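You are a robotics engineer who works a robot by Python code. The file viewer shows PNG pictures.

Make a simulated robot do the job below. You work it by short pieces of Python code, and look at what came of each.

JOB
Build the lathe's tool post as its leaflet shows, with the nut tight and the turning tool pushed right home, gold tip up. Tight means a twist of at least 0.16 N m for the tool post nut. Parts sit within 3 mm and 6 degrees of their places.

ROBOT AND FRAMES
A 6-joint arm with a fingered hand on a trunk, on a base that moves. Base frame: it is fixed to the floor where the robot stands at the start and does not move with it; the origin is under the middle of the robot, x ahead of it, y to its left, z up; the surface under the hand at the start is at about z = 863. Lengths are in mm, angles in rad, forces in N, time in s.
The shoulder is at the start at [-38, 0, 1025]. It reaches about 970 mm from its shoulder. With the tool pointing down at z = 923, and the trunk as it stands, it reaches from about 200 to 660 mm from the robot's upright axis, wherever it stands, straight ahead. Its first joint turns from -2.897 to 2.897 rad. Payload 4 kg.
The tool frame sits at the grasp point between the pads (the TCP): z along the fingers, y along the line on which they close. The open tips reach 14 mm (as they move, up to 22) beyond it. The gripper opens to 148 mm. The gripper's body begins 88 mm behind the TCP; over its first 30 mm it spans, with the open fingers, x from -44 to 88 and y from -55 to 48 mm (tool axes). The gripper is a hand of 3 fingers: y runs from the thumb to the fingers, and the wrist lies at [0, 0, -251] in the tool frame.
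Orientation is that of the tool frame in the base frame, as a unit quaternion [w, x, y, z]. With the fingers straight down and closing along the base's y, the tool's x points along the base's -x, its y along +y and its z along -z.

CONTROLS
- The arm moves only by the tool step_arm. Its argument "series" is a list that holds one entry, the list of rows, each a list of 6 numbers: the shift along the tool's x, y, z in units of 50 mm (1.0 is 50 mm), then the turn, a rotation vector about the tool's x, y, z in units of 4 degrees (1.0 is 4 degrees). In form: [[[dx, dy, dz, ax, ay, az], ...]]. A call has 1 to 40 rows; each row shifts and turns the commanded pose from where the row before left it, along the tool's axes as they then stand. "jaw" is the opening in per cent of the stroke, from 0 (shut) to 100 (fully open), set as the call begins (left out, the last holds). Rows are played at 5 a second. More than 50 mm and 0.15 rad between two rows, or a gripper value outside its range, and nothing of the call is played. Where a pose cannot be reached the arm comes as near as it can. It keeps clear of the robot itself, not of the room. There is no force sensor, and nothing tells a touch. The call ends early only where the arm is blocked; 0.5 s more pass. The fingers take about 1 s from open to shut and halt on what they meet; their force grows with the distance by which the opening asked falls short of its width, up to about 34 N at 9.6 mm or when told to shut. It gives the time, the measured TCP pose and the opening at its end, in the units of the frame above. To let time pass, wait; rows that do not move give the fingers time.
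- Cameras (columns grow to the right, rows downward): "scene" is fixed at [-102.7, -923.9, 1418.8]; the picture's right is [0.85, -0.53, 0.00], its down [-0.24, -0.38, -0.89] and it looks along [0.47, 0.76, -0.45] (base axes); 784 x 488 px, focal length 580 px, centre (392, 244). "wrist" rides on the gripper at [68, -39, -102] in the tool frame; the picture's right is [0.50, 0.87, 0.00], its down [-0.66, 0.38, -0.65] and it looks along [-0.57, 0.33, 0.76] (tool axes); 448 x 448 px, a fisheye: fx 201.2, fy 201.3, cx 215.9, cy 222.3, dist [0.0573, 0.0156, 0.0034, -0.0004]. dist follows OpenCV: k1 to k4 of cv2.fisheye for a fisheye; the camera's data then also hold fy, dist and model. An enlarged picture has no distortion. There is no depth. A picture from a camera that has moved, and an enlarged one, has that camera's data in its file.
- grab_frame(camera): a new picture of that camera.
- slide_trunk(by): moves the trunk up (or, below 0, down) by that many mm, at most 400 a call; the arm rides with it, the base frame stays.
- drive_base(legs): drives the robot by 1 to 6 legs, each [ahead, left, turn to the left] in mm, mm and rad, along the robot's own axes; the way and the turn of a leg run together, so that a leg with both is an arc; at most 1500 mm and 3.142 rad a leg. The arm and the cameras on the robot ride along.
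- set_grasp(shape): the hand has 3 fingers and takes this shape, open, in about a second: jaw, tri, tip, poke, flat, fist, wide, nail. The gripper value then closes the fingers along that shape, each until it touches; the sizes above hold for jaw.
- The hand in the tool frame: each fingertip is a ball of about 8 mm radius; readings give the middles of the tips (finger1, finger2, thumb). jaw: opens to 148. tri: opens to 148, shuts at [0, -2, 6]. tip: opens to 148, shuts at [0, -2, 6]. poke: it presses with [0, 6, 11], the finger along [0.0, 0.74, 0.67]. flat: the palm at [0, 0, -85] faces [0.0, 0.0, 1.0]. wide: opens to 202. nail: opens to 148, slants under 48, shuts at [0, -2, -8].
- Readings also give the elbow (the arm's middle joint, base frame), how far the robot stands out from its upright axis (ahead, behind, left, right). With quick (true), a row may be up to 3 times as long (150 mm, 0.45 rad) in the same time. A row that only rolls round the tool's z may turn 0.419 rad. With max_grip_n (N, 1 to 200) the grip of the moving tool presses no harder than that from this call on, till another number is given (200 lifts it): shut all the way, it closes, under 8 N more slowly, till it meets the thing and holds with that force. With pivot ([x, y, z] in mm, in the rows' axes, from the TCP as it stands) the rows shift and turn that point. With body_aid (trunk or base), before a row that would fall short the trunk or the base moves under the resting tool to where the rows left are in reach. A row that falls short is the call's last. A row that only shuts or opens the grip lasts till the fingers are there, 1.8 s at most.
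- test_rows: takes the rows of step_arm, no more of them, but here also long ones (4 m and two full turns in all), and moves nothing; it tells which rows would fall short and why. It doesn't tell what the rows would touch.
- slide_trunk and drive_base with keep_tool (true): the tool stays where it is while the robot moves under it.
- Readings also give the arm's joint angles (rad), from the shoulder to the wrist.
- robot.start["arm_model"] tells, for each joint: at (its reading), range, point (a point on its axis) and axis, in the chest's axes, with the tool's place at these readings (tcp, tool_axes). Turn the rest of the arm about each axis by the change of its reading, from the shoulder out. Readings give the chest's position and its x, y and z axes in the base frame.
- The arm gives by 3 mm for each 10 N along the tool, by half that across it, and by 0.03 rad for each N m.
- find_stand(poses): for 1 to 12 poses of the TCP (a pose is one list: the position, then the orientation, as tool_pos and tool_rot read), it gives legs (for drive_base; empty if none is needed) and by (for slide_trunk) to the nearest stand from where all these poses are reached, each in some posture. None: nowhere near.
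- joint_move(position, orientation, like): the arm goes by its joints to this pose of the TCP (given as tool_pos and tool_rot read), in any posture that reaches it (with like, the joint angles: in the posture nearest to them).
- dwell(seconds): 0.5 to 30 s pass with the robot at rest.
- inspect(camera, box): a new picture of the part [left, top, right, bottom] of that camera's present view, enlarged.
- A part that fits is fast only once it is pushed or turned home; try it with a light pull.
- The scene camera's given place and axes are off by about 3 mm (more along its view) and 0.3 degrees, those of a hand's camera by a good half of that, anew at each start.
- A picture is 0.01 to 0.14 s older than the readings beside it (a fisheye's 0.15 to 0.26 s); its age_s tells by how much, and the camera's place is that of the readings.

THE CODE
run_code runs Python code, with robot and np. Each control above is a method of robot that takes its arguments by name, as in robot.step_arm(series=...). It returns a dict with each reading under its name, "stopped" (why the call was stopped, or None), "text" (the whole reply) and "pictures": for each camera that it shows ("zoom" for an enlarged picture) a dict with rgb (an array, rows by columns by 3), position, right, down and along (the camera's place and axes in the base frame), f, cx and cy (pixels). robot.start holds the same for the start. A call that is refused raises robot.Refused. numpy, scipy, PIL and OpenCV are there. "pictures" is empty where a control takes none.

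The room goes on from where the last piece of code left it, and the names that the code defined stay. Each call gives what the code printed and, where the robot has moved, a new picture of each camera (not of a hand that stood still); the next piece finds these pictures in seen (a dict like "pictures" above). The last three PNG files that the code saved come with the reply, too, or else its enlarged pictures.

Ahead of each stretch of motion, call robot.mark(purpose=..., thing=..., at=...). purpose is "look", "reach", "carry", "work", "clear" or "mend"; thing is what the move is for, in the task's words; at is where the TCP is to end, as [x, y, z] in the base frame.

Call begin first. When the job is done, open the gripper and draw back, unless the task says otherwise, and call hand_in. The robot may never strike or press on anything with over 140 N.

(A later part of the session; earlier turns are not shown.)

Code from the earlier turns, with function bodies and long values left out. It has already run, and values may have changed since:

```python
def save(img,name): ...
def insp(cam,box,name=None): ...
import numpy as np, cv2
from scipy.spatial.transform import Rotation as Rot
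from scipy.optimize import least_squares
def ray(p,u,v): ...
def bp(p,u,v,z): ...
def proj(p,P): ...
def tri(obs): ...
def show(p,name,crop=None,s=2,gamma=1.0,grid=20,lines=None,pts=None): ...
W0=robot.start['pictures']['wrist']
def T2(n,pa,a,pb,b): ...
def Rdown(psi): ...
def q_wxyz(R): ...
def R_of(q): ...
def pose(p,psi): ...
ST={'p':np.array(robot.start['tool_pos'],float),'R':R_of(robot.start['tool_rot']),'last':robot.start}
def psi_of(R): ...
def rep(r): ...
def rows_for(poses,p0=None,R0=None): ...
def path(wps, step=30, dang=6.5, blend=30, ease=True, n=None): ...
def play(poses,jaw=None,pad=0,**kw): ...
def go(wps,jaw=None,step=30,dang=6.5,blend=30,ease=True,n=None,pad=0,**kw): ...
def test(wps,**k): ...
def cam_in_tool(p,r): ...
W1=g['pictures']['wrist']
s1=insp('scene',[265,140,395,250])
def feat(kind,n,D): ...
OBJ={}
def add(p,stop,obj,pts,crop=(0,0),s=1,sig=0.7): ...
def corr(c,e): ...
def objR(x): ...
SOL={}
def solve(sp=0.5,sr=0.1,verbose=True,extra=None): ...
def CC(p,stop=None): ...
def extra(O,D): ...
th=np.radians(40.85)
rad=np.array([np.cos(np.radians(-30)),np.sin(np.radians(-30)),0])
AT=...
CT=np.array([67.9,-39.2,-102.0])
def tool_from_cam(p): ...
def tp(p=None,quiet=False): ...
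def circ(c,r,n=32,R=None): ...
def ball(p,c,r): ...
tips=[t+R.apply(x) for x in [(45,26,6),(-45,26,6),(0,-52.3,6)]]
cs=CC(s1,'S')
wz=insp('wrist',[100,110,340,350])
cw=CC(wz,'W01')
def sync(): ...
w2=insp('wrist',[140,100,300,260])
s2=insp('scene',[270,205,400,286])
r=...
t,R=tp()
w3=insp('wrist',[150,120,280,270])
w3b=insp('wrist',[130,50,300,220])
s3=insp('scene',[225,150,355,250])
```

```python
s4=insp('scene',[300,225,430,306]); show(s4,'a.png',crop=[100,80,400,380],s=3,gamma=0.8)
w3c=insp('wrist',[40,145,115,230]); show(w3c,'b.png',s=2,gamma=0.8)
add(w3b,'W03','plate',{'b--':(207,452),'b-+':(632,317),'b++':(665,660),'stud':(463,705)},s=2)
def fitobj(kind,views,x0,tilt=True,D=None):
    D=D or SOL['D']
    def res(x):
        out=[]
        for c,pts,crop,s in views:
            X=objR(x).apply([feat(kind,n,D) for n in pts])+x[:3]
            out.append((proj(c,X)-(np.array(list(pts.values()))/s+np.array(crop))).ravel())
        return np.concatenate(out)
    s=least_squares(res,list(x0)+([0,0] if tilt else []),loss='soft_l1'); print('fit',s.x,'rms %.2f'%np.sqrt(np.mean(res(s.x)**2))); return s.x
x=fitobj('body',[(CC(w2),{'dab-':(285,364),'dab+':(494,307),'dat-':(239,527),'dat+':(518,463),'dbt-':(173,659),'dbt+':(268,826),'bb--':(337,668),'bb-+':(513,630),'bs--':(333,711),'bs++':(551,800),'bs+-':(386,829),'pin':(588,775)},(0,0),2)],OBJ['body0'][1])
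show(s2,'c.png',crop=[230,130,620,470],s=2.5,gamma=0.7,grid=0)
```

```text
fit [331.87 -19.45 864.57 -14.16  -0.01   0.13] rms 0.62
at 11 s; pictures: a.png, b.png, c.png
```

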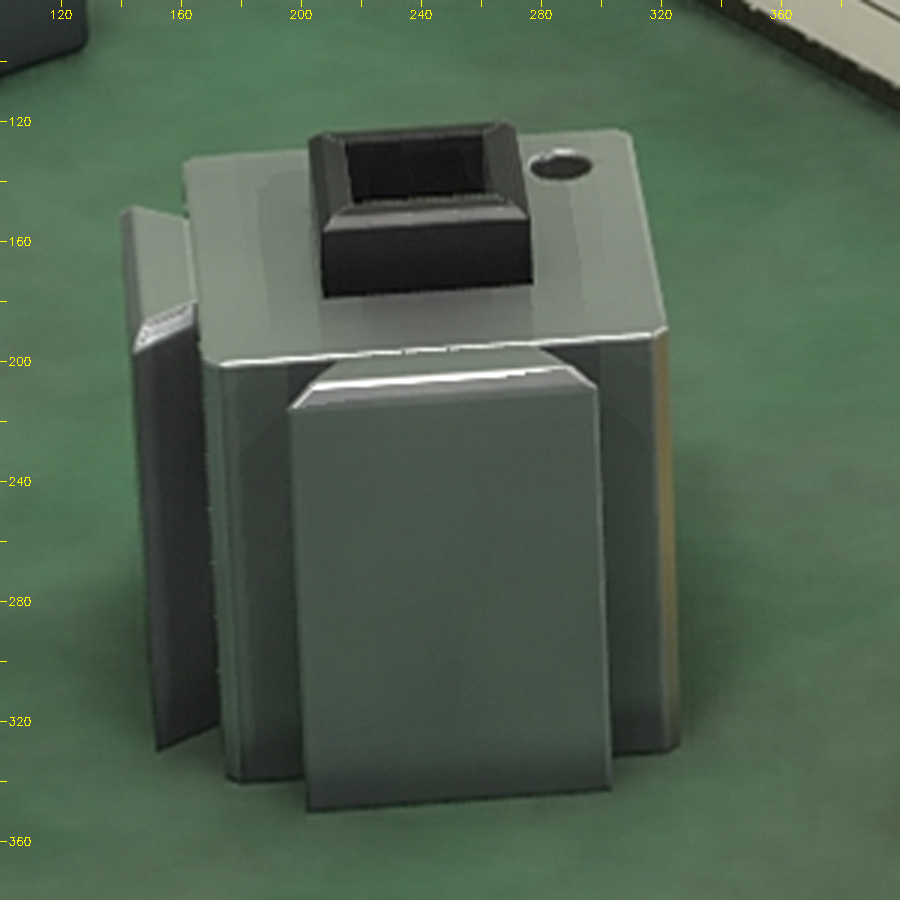

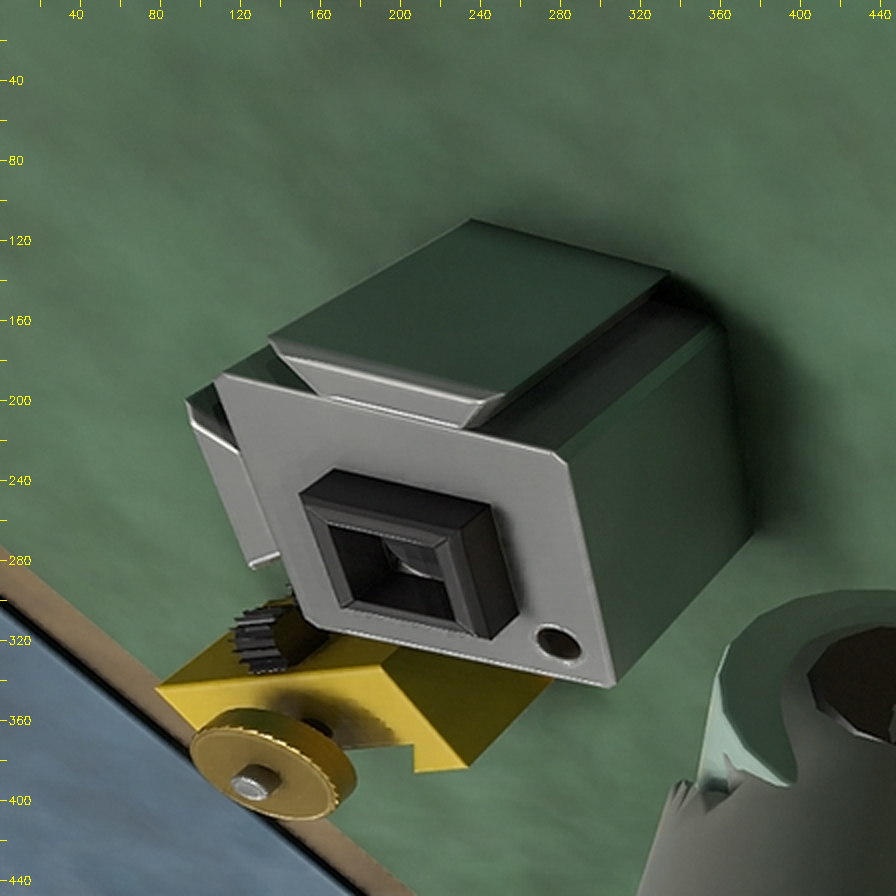

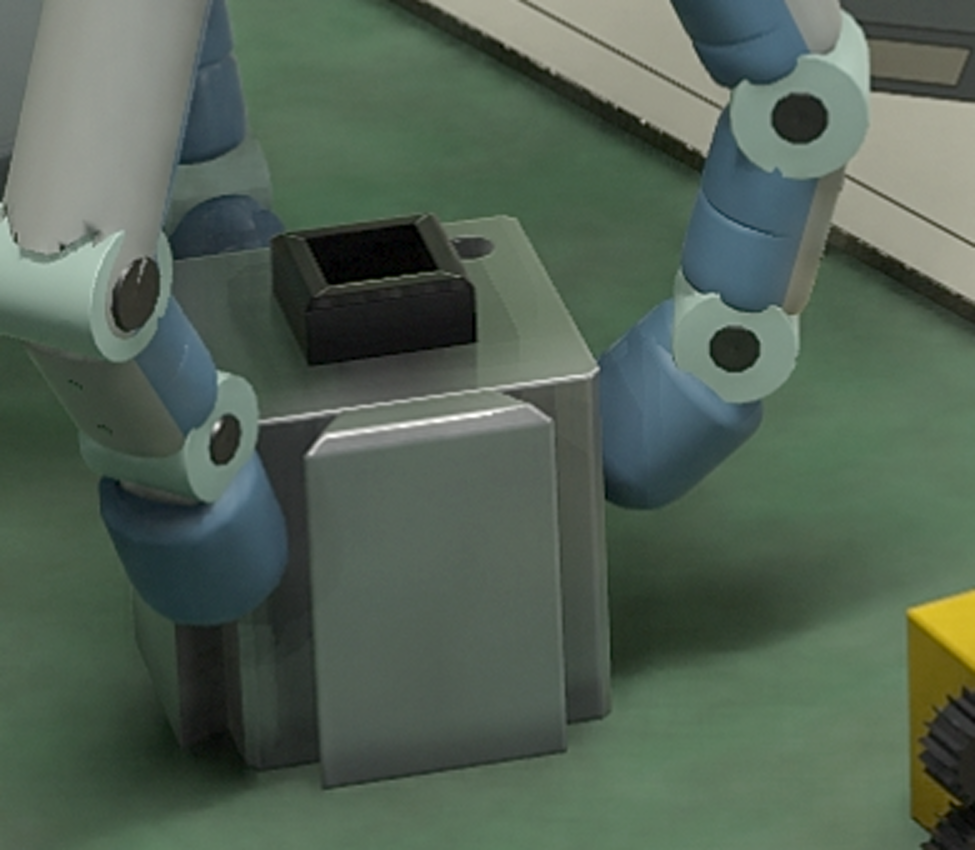

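```python
OBJ['body1']=('body',[335,-40,864.4,-23])
add(s4,'S','body1',{'dbb-':(306,812),'dbb+':(611,791),'dbt-':(289,408),'dbt+':(597,386),'dab-':(157,751),'dat-':(133,353),'dat+':(121,212),'bb--':(323,298),'bb+-':(533,283),'bs--':(323,229),'bs+-':(530,217),'pin':(561,165)},(100,80),3)
add(w3c,'W03','body1',{'dab-':(471,218),'dab+':(671,271),'dat-':(268,338),'dat+':(504,394),'bb--':(334,468),'bb-+':(490,503),'bs--':(299,494),'bs++':(490,640),'bb++':(519,611),'pin':(558,642)},s=2,sig=1)
def extra(O,D): return [(O['body0'][2]-O['yel0'][2])/0.1,(O['body0'][2]-O['body1'][2])/0.1]
solve(sp=0.8,sr=0.12,extra=extra)
t,R=tool_from_cam(w2)
tips=[t+R.apply(x) for x in [[26.2,16.5,5.4],[-28.0,17.5,4.8],[0.2,-33.0,4.8]]]
cs=CC(s2,'S'); show(cs,'a.png',crop=[230,130,620,470],s=2.5,gamma=0.7,grid=0,lines=[ball(cs,c,8) for c in tips])
cw=CC(w2); show(cw,'b.png',s=2,gamma=0.7,lines=[ball(cw,c,8) for c in tips])
t,R=tool_from_cam(w3)
tips=[t+R.apply(x) for x in r['fingertips']]
cw=CC(w3); show(cw,'c.png',s=2,gamma=0.7,lines=[ball(cw,c,8) for c in tips])
print(r['text'])
```

```text
cost 32.4 n 90
scene [-0.08 -0.73 -0.01  0.04  0.02 -0.05] mount [ 0.56 -0.33 -0.05  0.04  0.03  0.07]
  W00 [-0.15 -0.27  0.24  0.09  0.05  0.08]
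  W01 [-0.03  0.4   0.15 -0.06  0.   -0.16]
  W03 [ 0.31 -0.2  -0.41 -0.01 -0.04  0.1 ]
{'bh': 49.92, 'bw': 23.75, 'dd': 30.87, 'dw': 15.84, 'dz': 47.74, 'sw': 10.9, 'sz': 57.63, 'pn': 16.01, 'pa': 42.91, 'pb': 53.78, 'so': 6.64, 'st': 70.7, 'ph': 22.3, 'yl': 23.43, 'yo': 12.79, 'yi': 12.8, 'yh': 29.64, 'ys': 47.45, 'ysl': 11.62, 'ysd': 16.61, 'ysb': 5.84, 'uo': 18.0, 'ui': 13.0}
plate [313.66 166.85 888.13   8.19]
body0 [330.52 -17.8  864.88 -14.33]
yel0 [ 380.16 -112.95  864.9    -0.15]
body1 [333.7  -40.16 864.9  -23.55]
outliers [('S', 'body0', 'bs-+', array([ 0.3, -1.9])), ('S', 'body0', 'pin', array([-1.6,  0.8])), ('W00', 'body0', 'bs--', array([-1.3,  1.8]))]
t: 10.7
tool_pos: [312.0, 164.1, 1015.0]
tool_rot: [0.002, 0.313, 0.95, -0.001]
gripper_width: 7.6
shape: jaw
fingertips: [[5.7, 2.1, 7.1], [-6.6, 3.0, 6.9], [-0.1, -19.2, 6.0]]
joint angles: [-0.503, -0.098, 0.0, 1.995, -0.106, 1.08, -0.387]
elbow: [34.0, -1.5, 1394.9]
joints allow a turn about the tool's z of: [3.316, -2.618]
trunk travel left (down, up): [-175.0, 142.0]
robot x, y, heading: [-0.7, 0.6, -0.005]
stands out: [368.0, 313.0, 360.0, 260.0]
chest position: [-68.2, -0.5, 1030.4]
chest axes: [[0.9823, 0.0, -0.1875], [0.0, 1.0, 0.0], [0.1875, 0.0, 0.9823]]
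at 11 s; pictures: a.png, b.png, c.png
```

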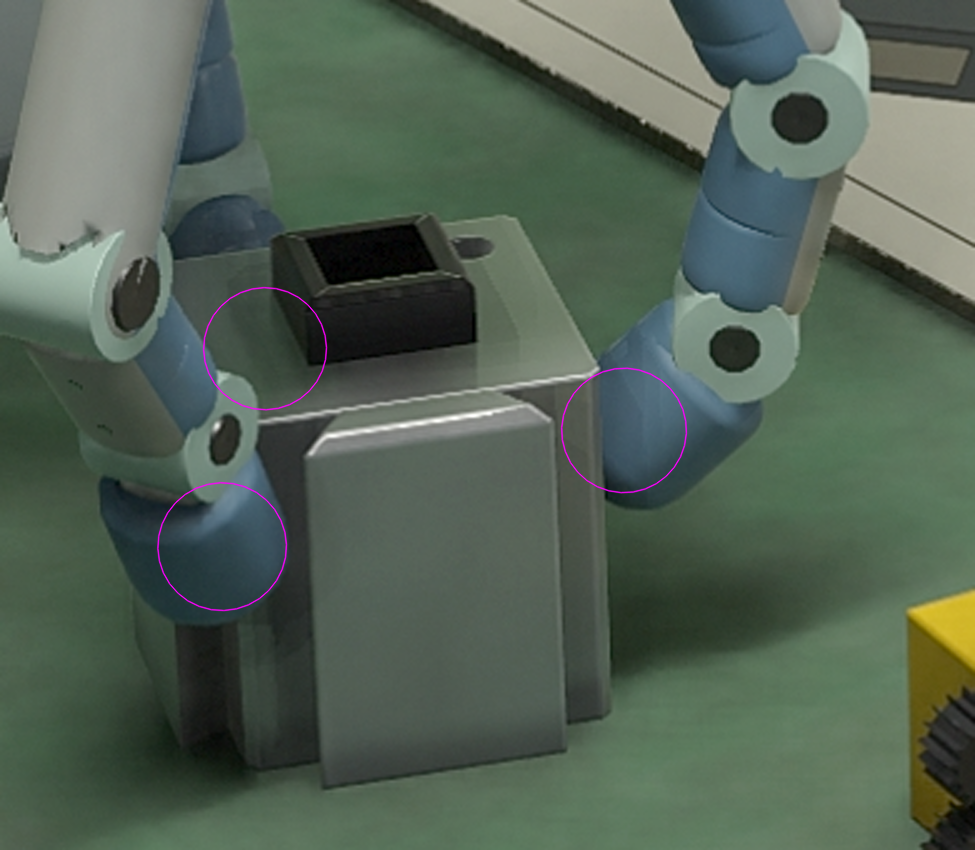

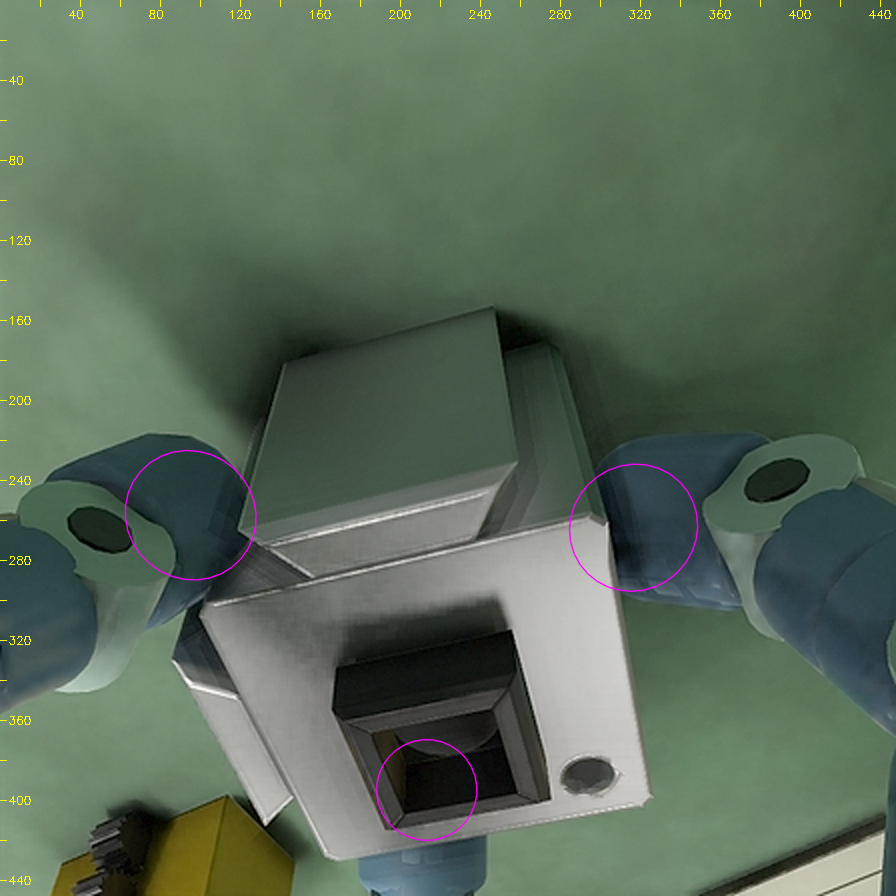

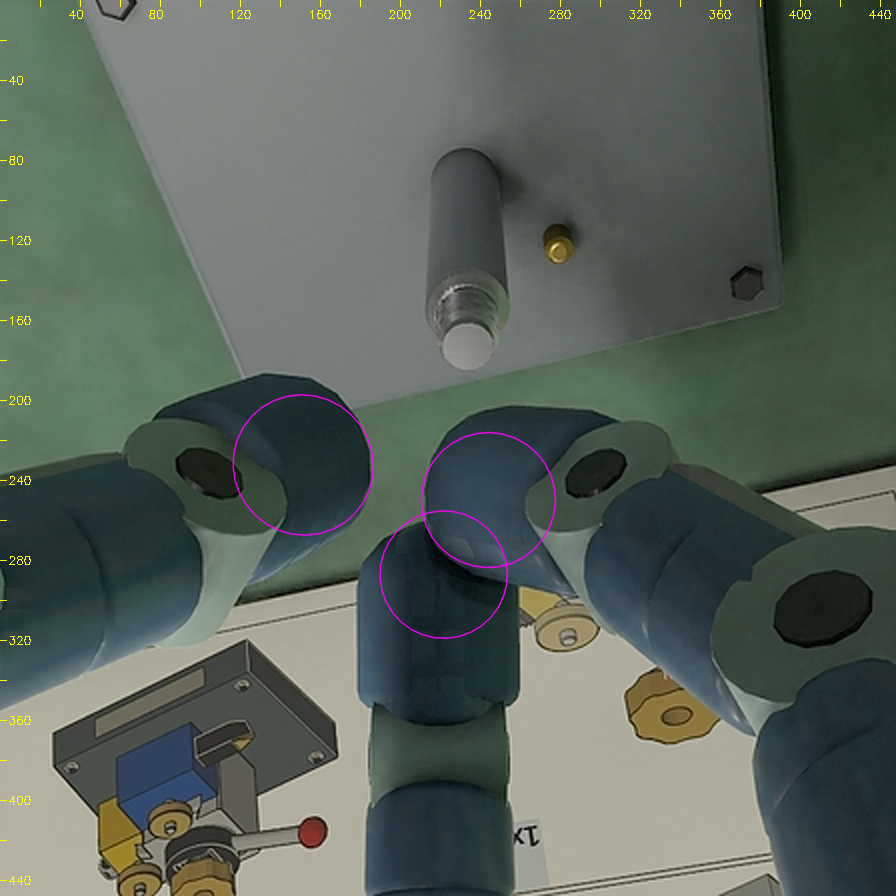

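```python
bx=OBJ['body1'][1]; hd=np.radians(bx[3]+45); G=np.array([bx[0]-4.2*np.cos(hd),bx[1]-4.2*np.sin(hd),896.0]); psi=bx[3]+45-90
print(G,psi)
robot.mark(purpose='mend',thing='tool post body, grip anew after it slipped',at=[float(v) for v in G])
r=go([((G[0]-3,G[1]+25,995),Rdown(psi+3)),((G[0],G[1],945),Rdown(psi))],jaw=53,step=30,blend=25)
t,R=tp()
w4=insp('wrist',[155,115,275,235]); show(w4,'a.png',s=2,gamma=0.8)
```

```text
[329.79 -41.7  896.  ] -68.54715918739953
t 13.4 pos [330.0, -43.5, 945.2] psi -68.49 lean [-0.16 -0.03] w 77.9 stop None | cmd [329.79 -41.7  945.  ] -68.55
  tips [[39.3, 23.6, 5.7], [-40.6, 23.1, 6.5], [0.2, -47.1, 5.9]] J [0.131, -0.061, 0.0, 2.155, 0.031, 0.862, -0.525]
cam-derived TCP [330.27 -43.09 944.8 ] psi -68.59 lean [-0.17  0.01] | minus cmd [ 0.48 -1.39 -0.2 ]
at 13 s; pictures: scene, wrist, a.png
```

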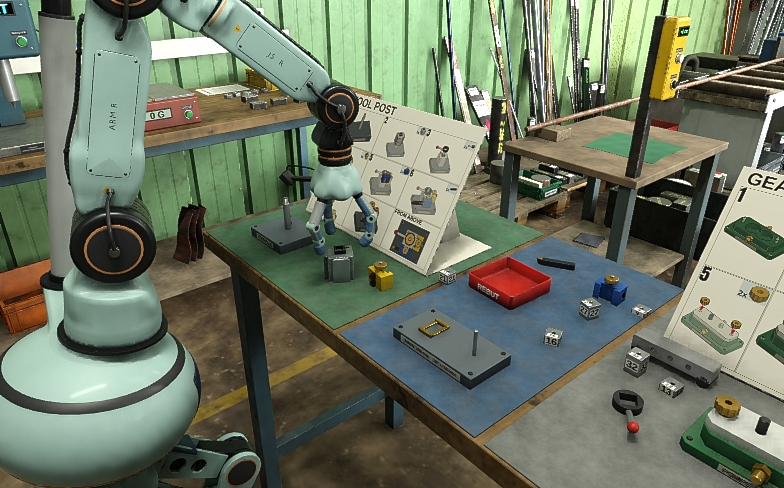

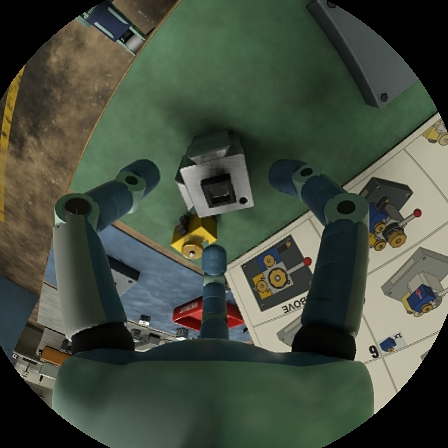

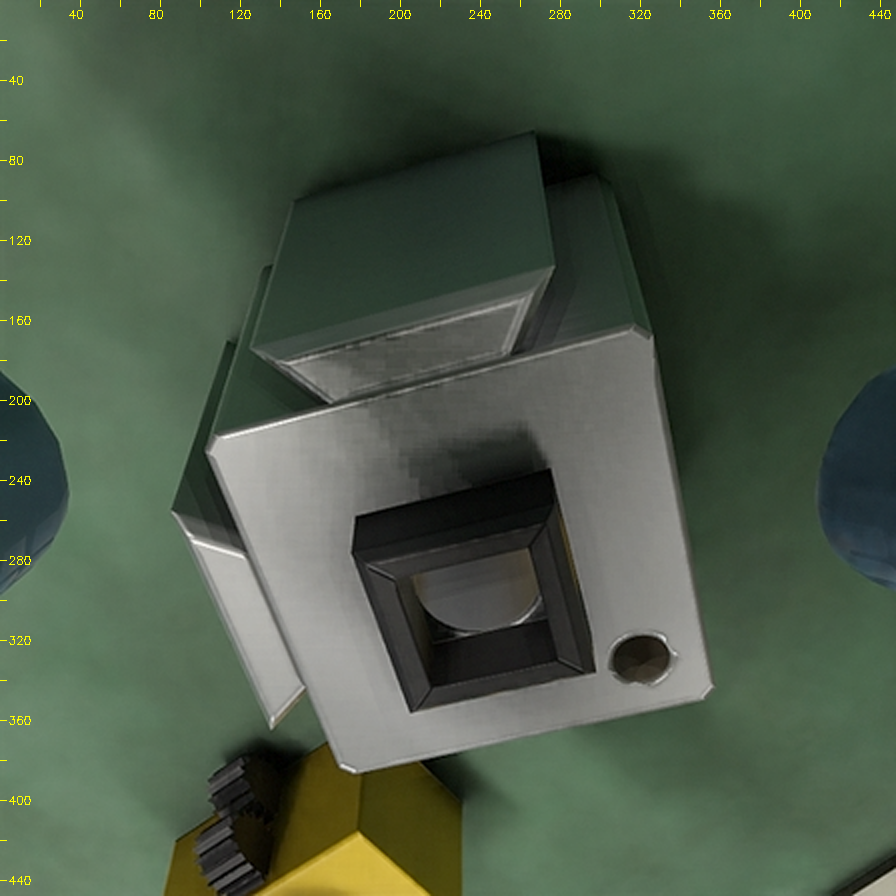

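```python
pts4={'dab-':(293,201),'dab+':(535,130),'dat-':(251,350),'dat+':(555,267),'dbt-':(172,512),'dbt+':(272,731),'dbb-':(229,342),'bb--':(356,517),'bb-+':(551,469),'bs--':(352,552),'bs++':(596,672),'bs+-':(411,713),'pin':(641,659)}
add(w4,'W04','body1',pts4,s=2,sig=1)
x=fitobj('body',[(CC(w4),pts4,(0,0),2)],OBJ['body1'][1])
t,R=tool_from_cam(w4)
hd=np.radians(x[3]+45); G=np.array([x[0]-4.2*np.cos(hd),x[1]-4.2*np.sin(hd),x[2]+31])
d=G-t; print('delta',d,'psi',x[3]-45,psi_of(R))
```

```text
fit [333.5  -41.38 864.21 -23.32   0.25   0.14] rms 0.39
delta [ -0.67   0.15 -49.59] psi -68.32333596668812 -68.59323418359035
at 13 s; pictures: none, as the robot has not moved
```

```python
go([(ST['p']+d+[0,0,0.4],Rdown(-68.3))],step=20)
r=play([],jaw=31,pad=1)
tp()
w5=insp('wrist',[135,120,295,280]); show(w5,'a.png',s=2,gamma=0.8)
s5=insp('scene',[275,215,405,296]); show(s5,'b.png',s=1.3,grid=0)
```

```text
t 14.9 pos [329.6, -43.7, 895.6] psi -68.40 lean [-0.16 -0.03] w 77.9 stop None | cmd [329.12 -41.55 895.81] -68.30
  tips [[39.3, 23.6, 5.7], [-40.6, 23.1, 6.5], [0.2, -47.1, 5.9]] J [0.124, 0.024, 0.0, 2.218, 0.033, 0.714, -0.524]
t 16.6 pos [329.0, -41.4, 895.5] psi -68.40 lean [-0.16 -0.03] w 52.8 stop None | cmd [329.12 -41.55 895.81] -68.30
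  tips [[28.5, 16.7, 4.8], [-27.8, 16.3, 5.7], [0.1, -32.9, 5.4]] J [0.122, 0.026, 0.0, 2.218, 0.033, 0.712, -0.522]
cam-derived TCP [328.94 -41.53 895.08] psi -68.47 lean [-0.08 -0.09] | minus cmd [-0.18  0.02 -0.72]
at 17 s; pictures: scene, wrist, a.png, b.png
```

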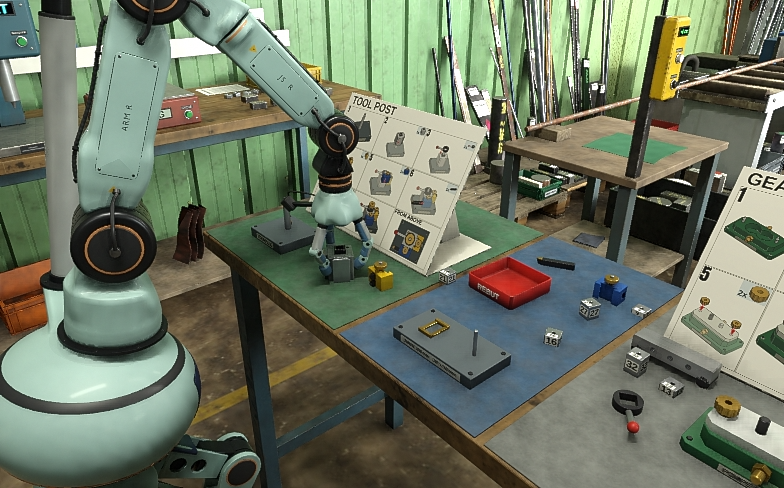

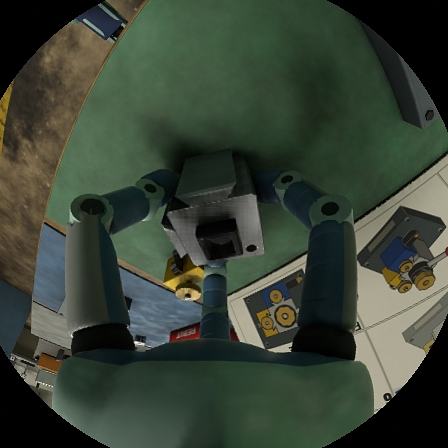

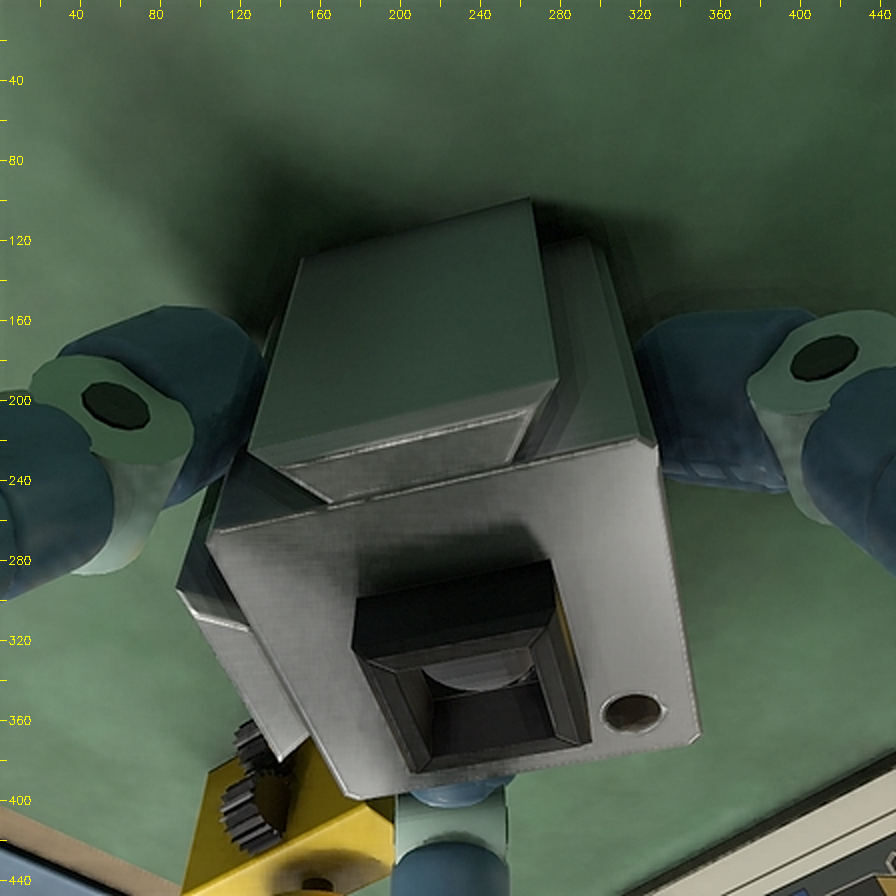

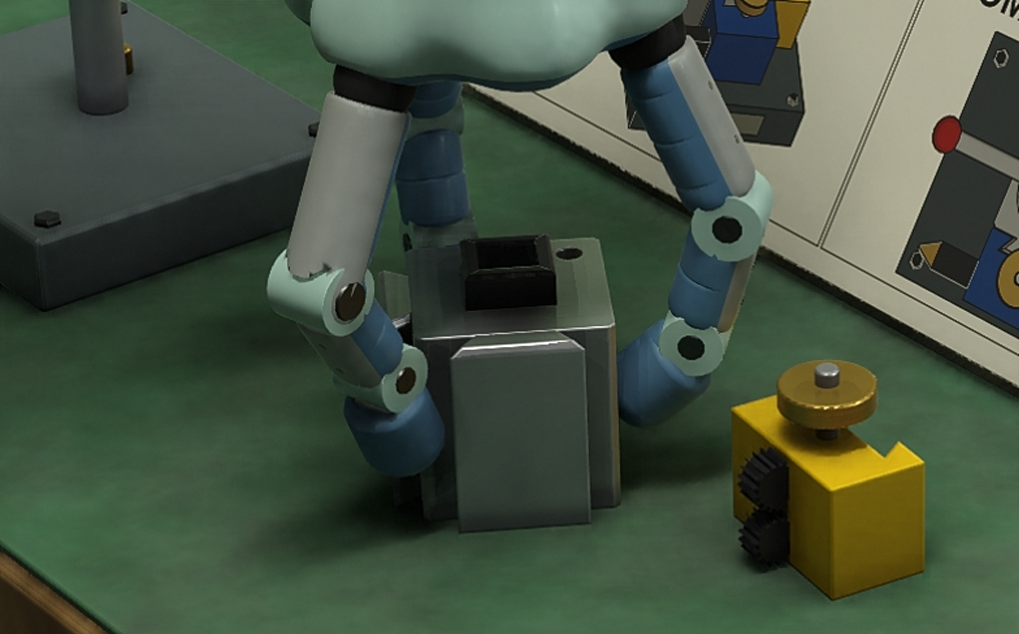

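```python
def inhand(p,x):
    t,R=tool_from_cam(p); Ro=objR(x); Rr=R.inv()*Ro
    pr=R.inv().apply(np.array(x[:3])-t)
    print('in tool: origin',pr,'up',Rr.apply([0,0,1]).round(4).tolist(),'yaw-psi %.2f'%(x[3]-psi_of(R)))
    return pr,Rr
pts5={'dab-':(302,258),'dab+':(529,197),'dat-':(248,449),'dat+':(558,380),'dbt-':(176,588),'dbt+':(281,762),'bb--':(357,598),'bb-+':(550,560),'bs--':(352,649),'bs++':(592,743),'bs+-':(412,772),'pin':(634,712)}
x5=fitobj('body',[(CC(w5),pts5,(0,0),2)],OBJ['body1'][1]); inhand(w5,x5)
robot.mark(purpose='carry',thing='tool post body onto the stud',at=[311.3,164.2,917])
r=go([(ST['p']+[0,0,10],ST['R'])],n=4,ease=False)
tp()
w6=insp('wrist',[135,120,295,280]); show(w6,'a.png',s=2,gamma=0.8)
s6=insp('scene',[275,215,405,296]); show(s6,'b.png',s=1.3,grid=0)
```

```text
fit [333.18 -40.73 864.39 -23.46  -0.     0.14] rms 0.43
in tool: origin [-0.79  4.3  30.69] up [-0.0017, 0.0004, -1.0] yaw-psi 45.01
t 18.5 pos [330.5, -42.1, 905.1] psi -68.40 lean [-0.16 -0.03] w 52.7 stop None | cmd [329.12 -41.55 905.81] -68.30
  tips [[28.5, 16.7, 4.8], [-27.8, 16.3, 5.7], [0.1, -32.9, 5.4]] J [0.126, 0.003, 0.0, 2.208, 0.033, 0.744, -0.525]
cam-derived TCP [329.38 -43.03 906.57] psi -68.43 lean [-0.08 -0.06] | minus cmd [ 0.27 -1.49  0.76]
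at 19 s; pictures: scene, wrist, a.png, b.png
```

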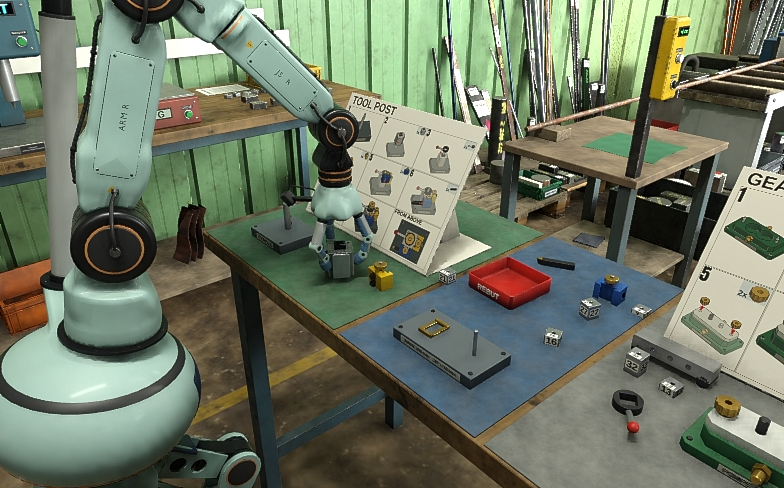

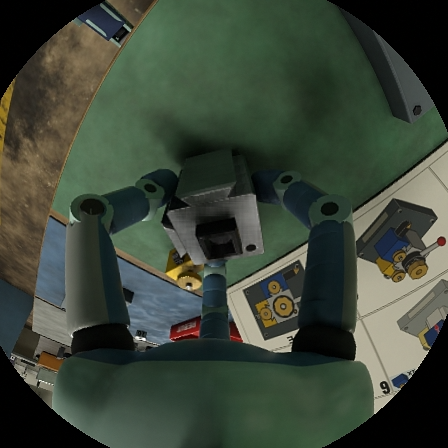

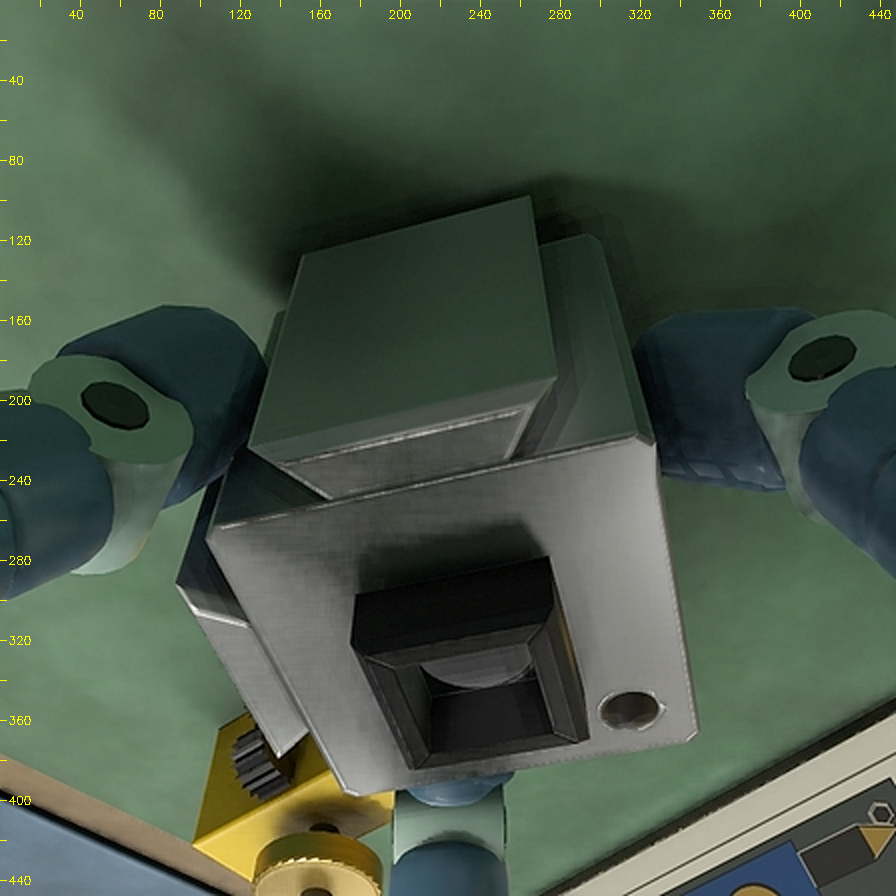

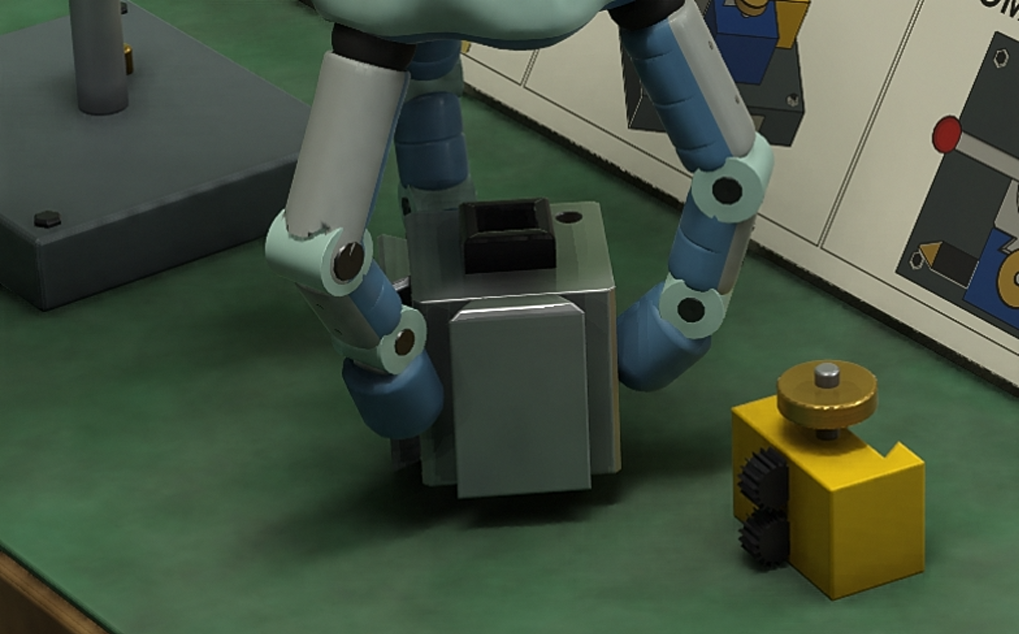

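```python
r=robot.dwell(seconds=2); rep(r)
w7=insp('wrist',[135,120,295,280])
def track(pa,pb,pts,s=2,win=12):
    ga=cv2.cvtColor(pa['rgb'],cv2.COLOR_RGB2GRAY); gb=cv2.cvtColor(pb['rgb'],cv2.COLOR_RGB2GRAY)
    p0=(np.array(list(pts.values()),np.float32)/s-0.5).reshape(-1,1,2)
    p1,st,er=cv2.calcOpticalFlowPyrLK(ga,gb,p0,None,winSize=(2*win+1,2*win+1),maxLevel=2)
    return {n:tuple((q.ravel()+0.5)*s) for n,q in zip(pts,p1)}
pp={k:pts5[k] for k in ['dat-','dat+','dbt-','bb--','bb-+','bs--','bs++','bs+-','pin']}
p6=track(w5,w6,pp); p7=track(w5,w7,pp)
for k in pp: print(k,np.array(p6[k])-pp[k],np.array(p7[k])-pp[k])
show(w7,'a.png',s=2,gamma=0.8)
```

```text
t 20.5 pos [330.5, -42.1, 905.1] psi -68.40 lean [-0.16 -0.03] w 53.1 stop None | cmd [329.12 -41.55 905.81] -68.30
  tips [[28.3, 15.9, 5.1], [-28.3, 15.9, 4.7], [0.0, -33.6, 5.0]] J [0.126, 0.003, 0.0, 2.208, 0.033, 0.744, -0.525]
dat- [ 0.03 -3.39] [-3.26 -5.38]
dat+ [-0.75 -2.92] [-4.13 -5.26]
dbt- [-0.19 -4.01] [-3.15 -5.56]
bb-- [-0.78 -3.58] [-3.65 -5.68]
bb-+ [-1.68 -3.46] [-3.99 -5.21]
bs-- [-0.96 -3.63] [-3.99 -5.28]
bs++ [-2.33 -3.14] [-4.34 -4.85]
bs+- [-0.58 -1.17] [-3.26 -2.15]
pin [-2.22 -2.64] [-4.03 -4.19]
at 21 s; pictures: scene, wrist, a.png
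```

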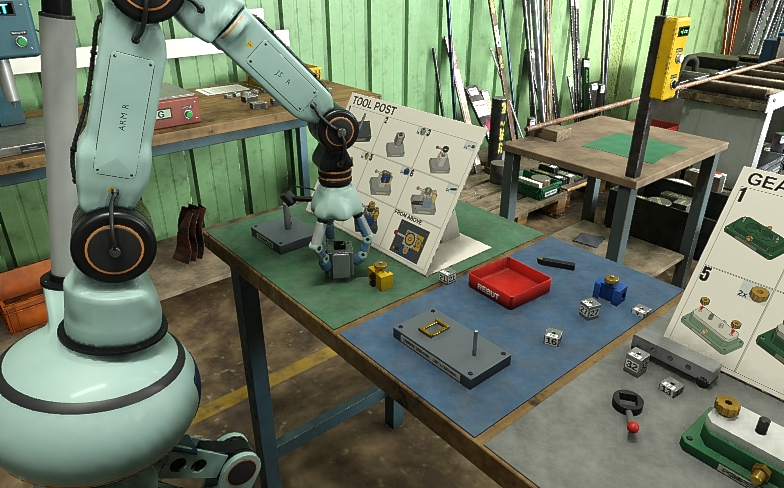

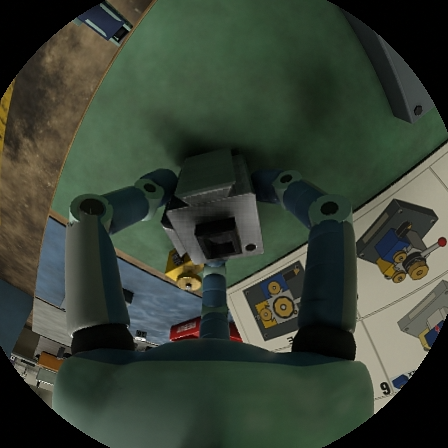

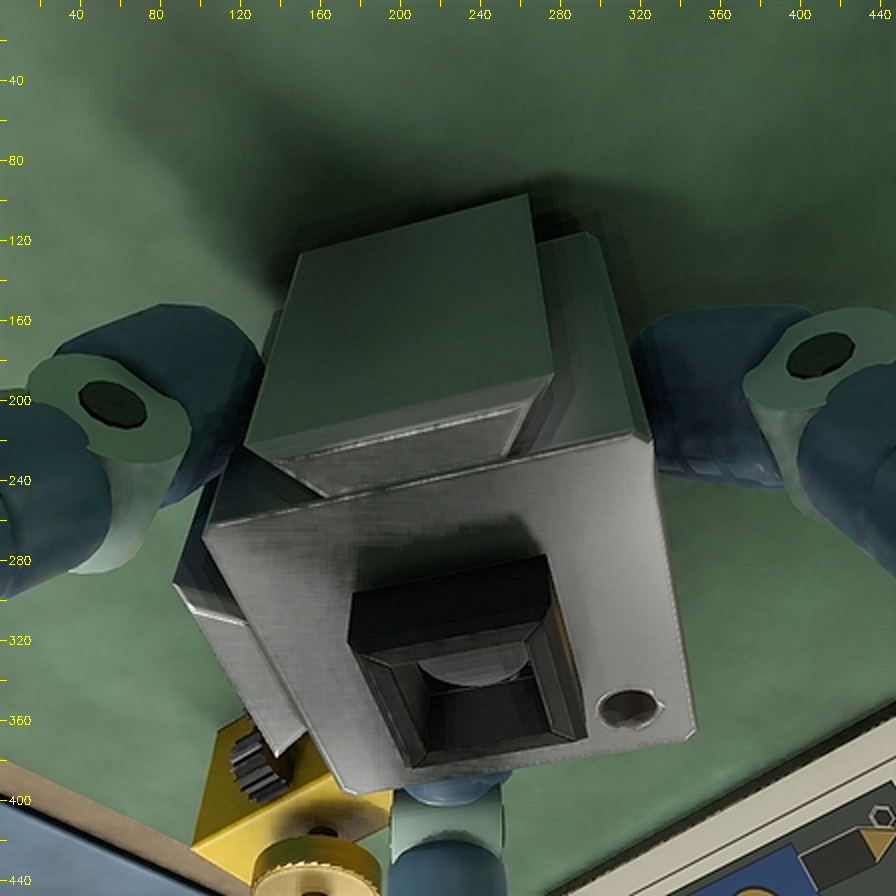

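```python
pl=OBJ['plate'][1]; hd=np.radians(pl[3]+45); print(pl)
Tg=np.array([pl[0]-3.6*np.cos(hd),pl[1]-3.6*np.sin(hd),1001]); psi=pl[3]-45
r=go([((329,-38,960),ST['R']),((318,80,1008),Rdown(-46)),(Tg,Rdown(psi))],step=22,blend=40)
t,R=tp()
w8=insp('wrist',[135,120,295,280]); show(w8,'a.png',s=2,gamma=0.8)
w8b=insp('wrist',[130,60,300,230]); show(w8b,'b.png',s=2,gamma=0.7)
s8=insp('scene',[225,150,355,250]); show(s8,'c.png',crop=[220,0,560,488],s=2,gamma=0.8)
```

```text
[313.66 166.85 888.13   8.19]
t 24.0 pos [312.0, 163.1, 1001.7] psi -37.20 lean [ 0.18 -0.18] w 52.8 stop None | cmd [ 311.51  163.97 1001.  ] -36.81
  tips [[28.3, 15.9, 5.1], [-28.2, 14.2, 5.1], [-0.1, -35.0, 5.3]] J [-0.499, -0.084, 0.0, 2.021, -0.108, 1.042, -0.374]
cam-derived TCP [ 312.25  163.77 1001.96] psi -37.17 lean [ 0.09 -0.19] | minus cmd [ 0.74 -0.2   0.96]
at 24 s; pictures: scene, wrist, a.png, b.png, c.png
```

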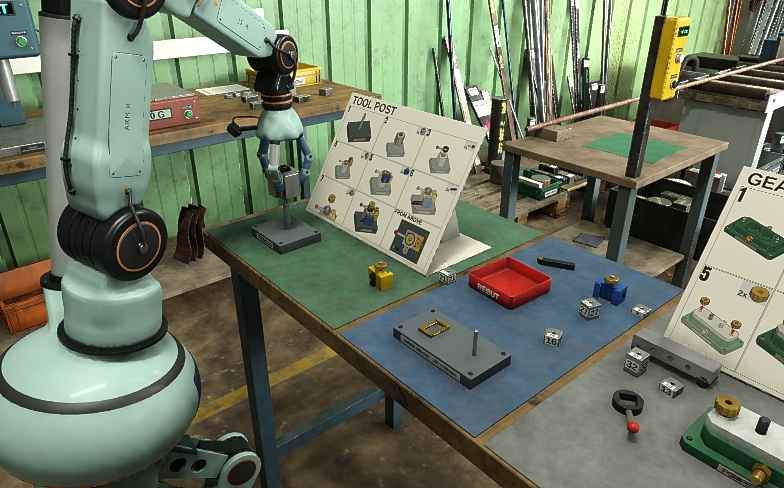

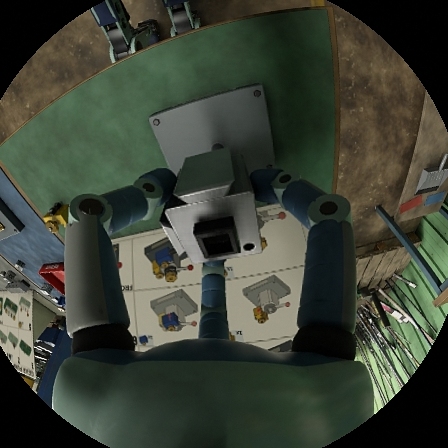

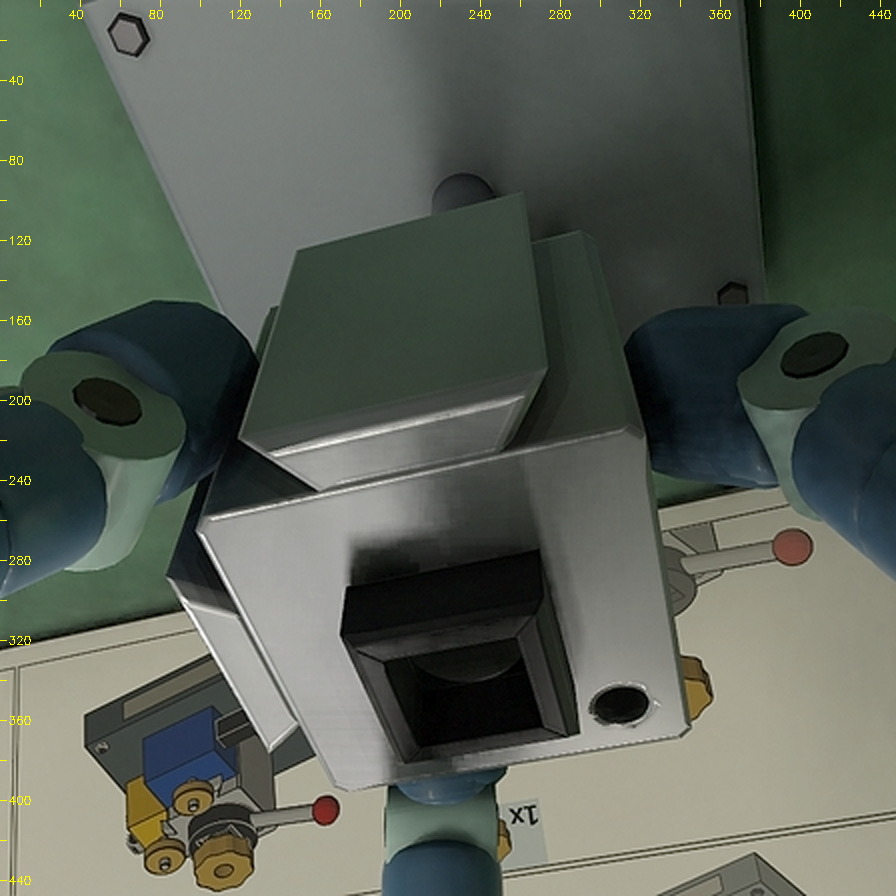

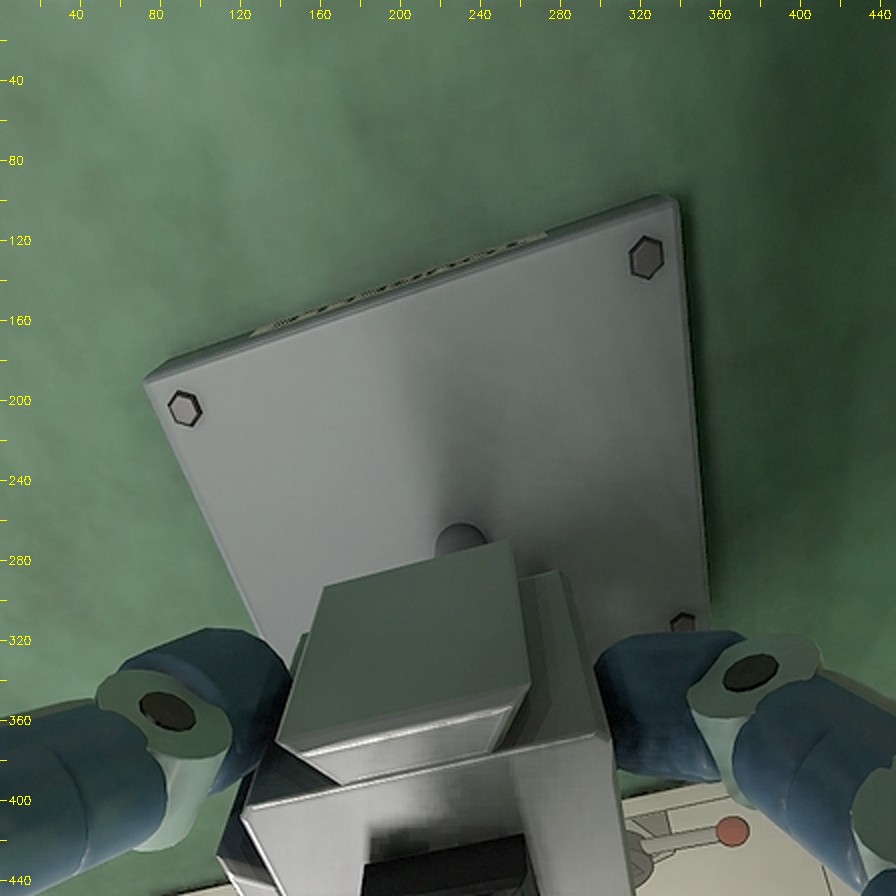

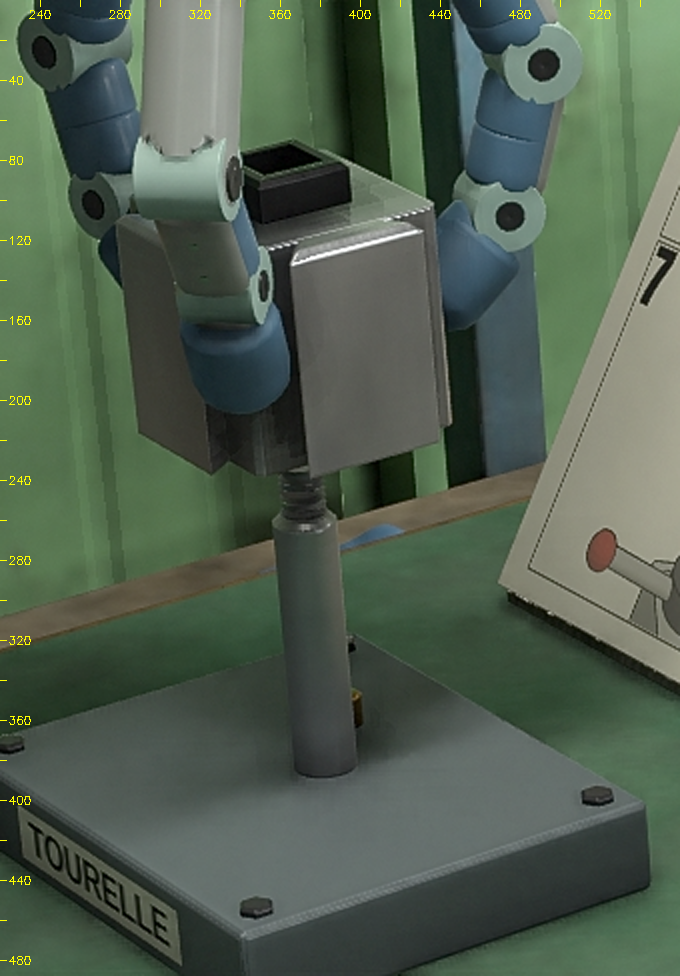

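```python
OBJ['body8']=('body',[313.7,166.9,970,8.2,0,0])
add(w8b,'W08','plate',{'b--':(184,408),'b-+':(646,257),'b++':(683,624)},s=2)
add(w8,'W08','body8',{'dab-':(296,251),'dab+':(522,192),'dat-':(239,438),'dat+':(548,370),'dbt-':(167,577),'dbt+':(271,752),'bb--':(346,587),'bb-+':(539,550),'bs--':(341,636),'bs++':(579,734),'bs+-':(401,763),'pin':(621,704)},s=2,sig=0.7)
add(s8,'S','body8',{'dbb-':(310,479),'dbb+':(437,440),'dbt-':(291,266),'dbt+':(423,232),'dab-':(211,474),'dab+':(139,432),'bb+-':(351,200),'bb--':(262,222),'bs+-':(349,170)},(220,0),2)
solve(sp=0.8,sr=0.12,extra=extra)
```

```text
cost 49.2 n 127
scene [-0.27 -1.29 -0.61  0.01  0.02 -0.03] mount [ 0.63 -1.   -0.72 -0.05  0.02  0.1 ]
  W00 [-0.18 -0.21  0.17  0.13  0.06  0.06]
  W01 [-0.51  0.73  0.34 -0.04 -0.01 -0.19]
  W03 [ 0.07 -0.06 -0.39  0.01 -0.04  0.07]
  W04 [ 0.59  0.05 -0.52 -0.03 -0.02  0.02]
  W08 [ 0.18 -0.71  0.31 -0.08  0.02  0.06]
{'bh': 49.91, 'bw': 23.75, 'dd': 30.85, 'dw': 15.85, 'dz': 47.73, 'sw': 10.89, 'sz': 57.56, 'pn': 15.94, 'pa': 42.91, 'pb': 53.83, 'so': 6.67, 'st': 70.69, 'ph': 22.3, 'yl': 23.43, 'yo': 12.79, 'yi': 12.79, 'yh': 29.61, 'ys': 47.42, 'ysl': 11.63, 'ysd': 16.61, 'ysb': 5.84, 'uo': 18.0, 'ui': 13.0}
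plate [313.11 166.68 888.28   8.22]
body0 [329.99 -18.03 865.12 -14.33]
yel0 [ 379.63 -113.18  865.12   -0.16]
body1 [333.15 -40.42 865.15 -23.5 ]
body8 [314.16 166.   969.83   7.33   0.07  -0.32]
outliers [('S', 'body0', 'bs-+', array([ 0.2, -1.8])), ('S', 'body0', 'pin', array([-1.9,  0.9])), ('W00', 'body0', 'bs--', array([-1.2,  1.9])), ('S', 'body8', 'dbb+', array([1.2, 0.9])), ('S', 'body8', 'bs+-', array([ 0.2, -1.4]))]
at 24 s; pictures: none, as the robot has not moved
```

```python
p0=ST['p']+[-0.85,0.95,0]; Rn=Rdown(psi_of(ST['R'])+0.9)
zs=[-3,-8,-14,-20,-25,-30,-37,-47,-58,-67,-72,-76,-80,-83,-84.7]
r=play([(p0+[0,0,z],Rn) for z in zs])
tp()
w9=insp('wrist',[135,120,295,280]); show(w9,'a.png',s=2,gamma=0.8)
s9=insp('scene',[225,170,355,260]); show(s9,'b.png',crop=[150,0,600,488],s=2,gamma=0.7)
```

```text
t 27.1 pos [312.5, 163.1, 918.8] psi -36.25 lean [-0.04 -0.11] w 53.2 stop None | cmd [310.66 164.92 916.3 ] -35.91
  tips [[28.3, 15.9, 5.1], [-28.2, 14.2, 5.1], [-0.1, -35.0, 5.3]] J [-0.48, 0.035, 0.0, 2.143, -0.126, 0.799, -0.379]
cam-derived TCP [310.79 165.15 917.73] psi -36.13 lean [ 0.08 -0.16] | minus cmd [0.13 0.23 1.43]
at 27 s; pictures: scene, wrist, a.png, b.png
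```

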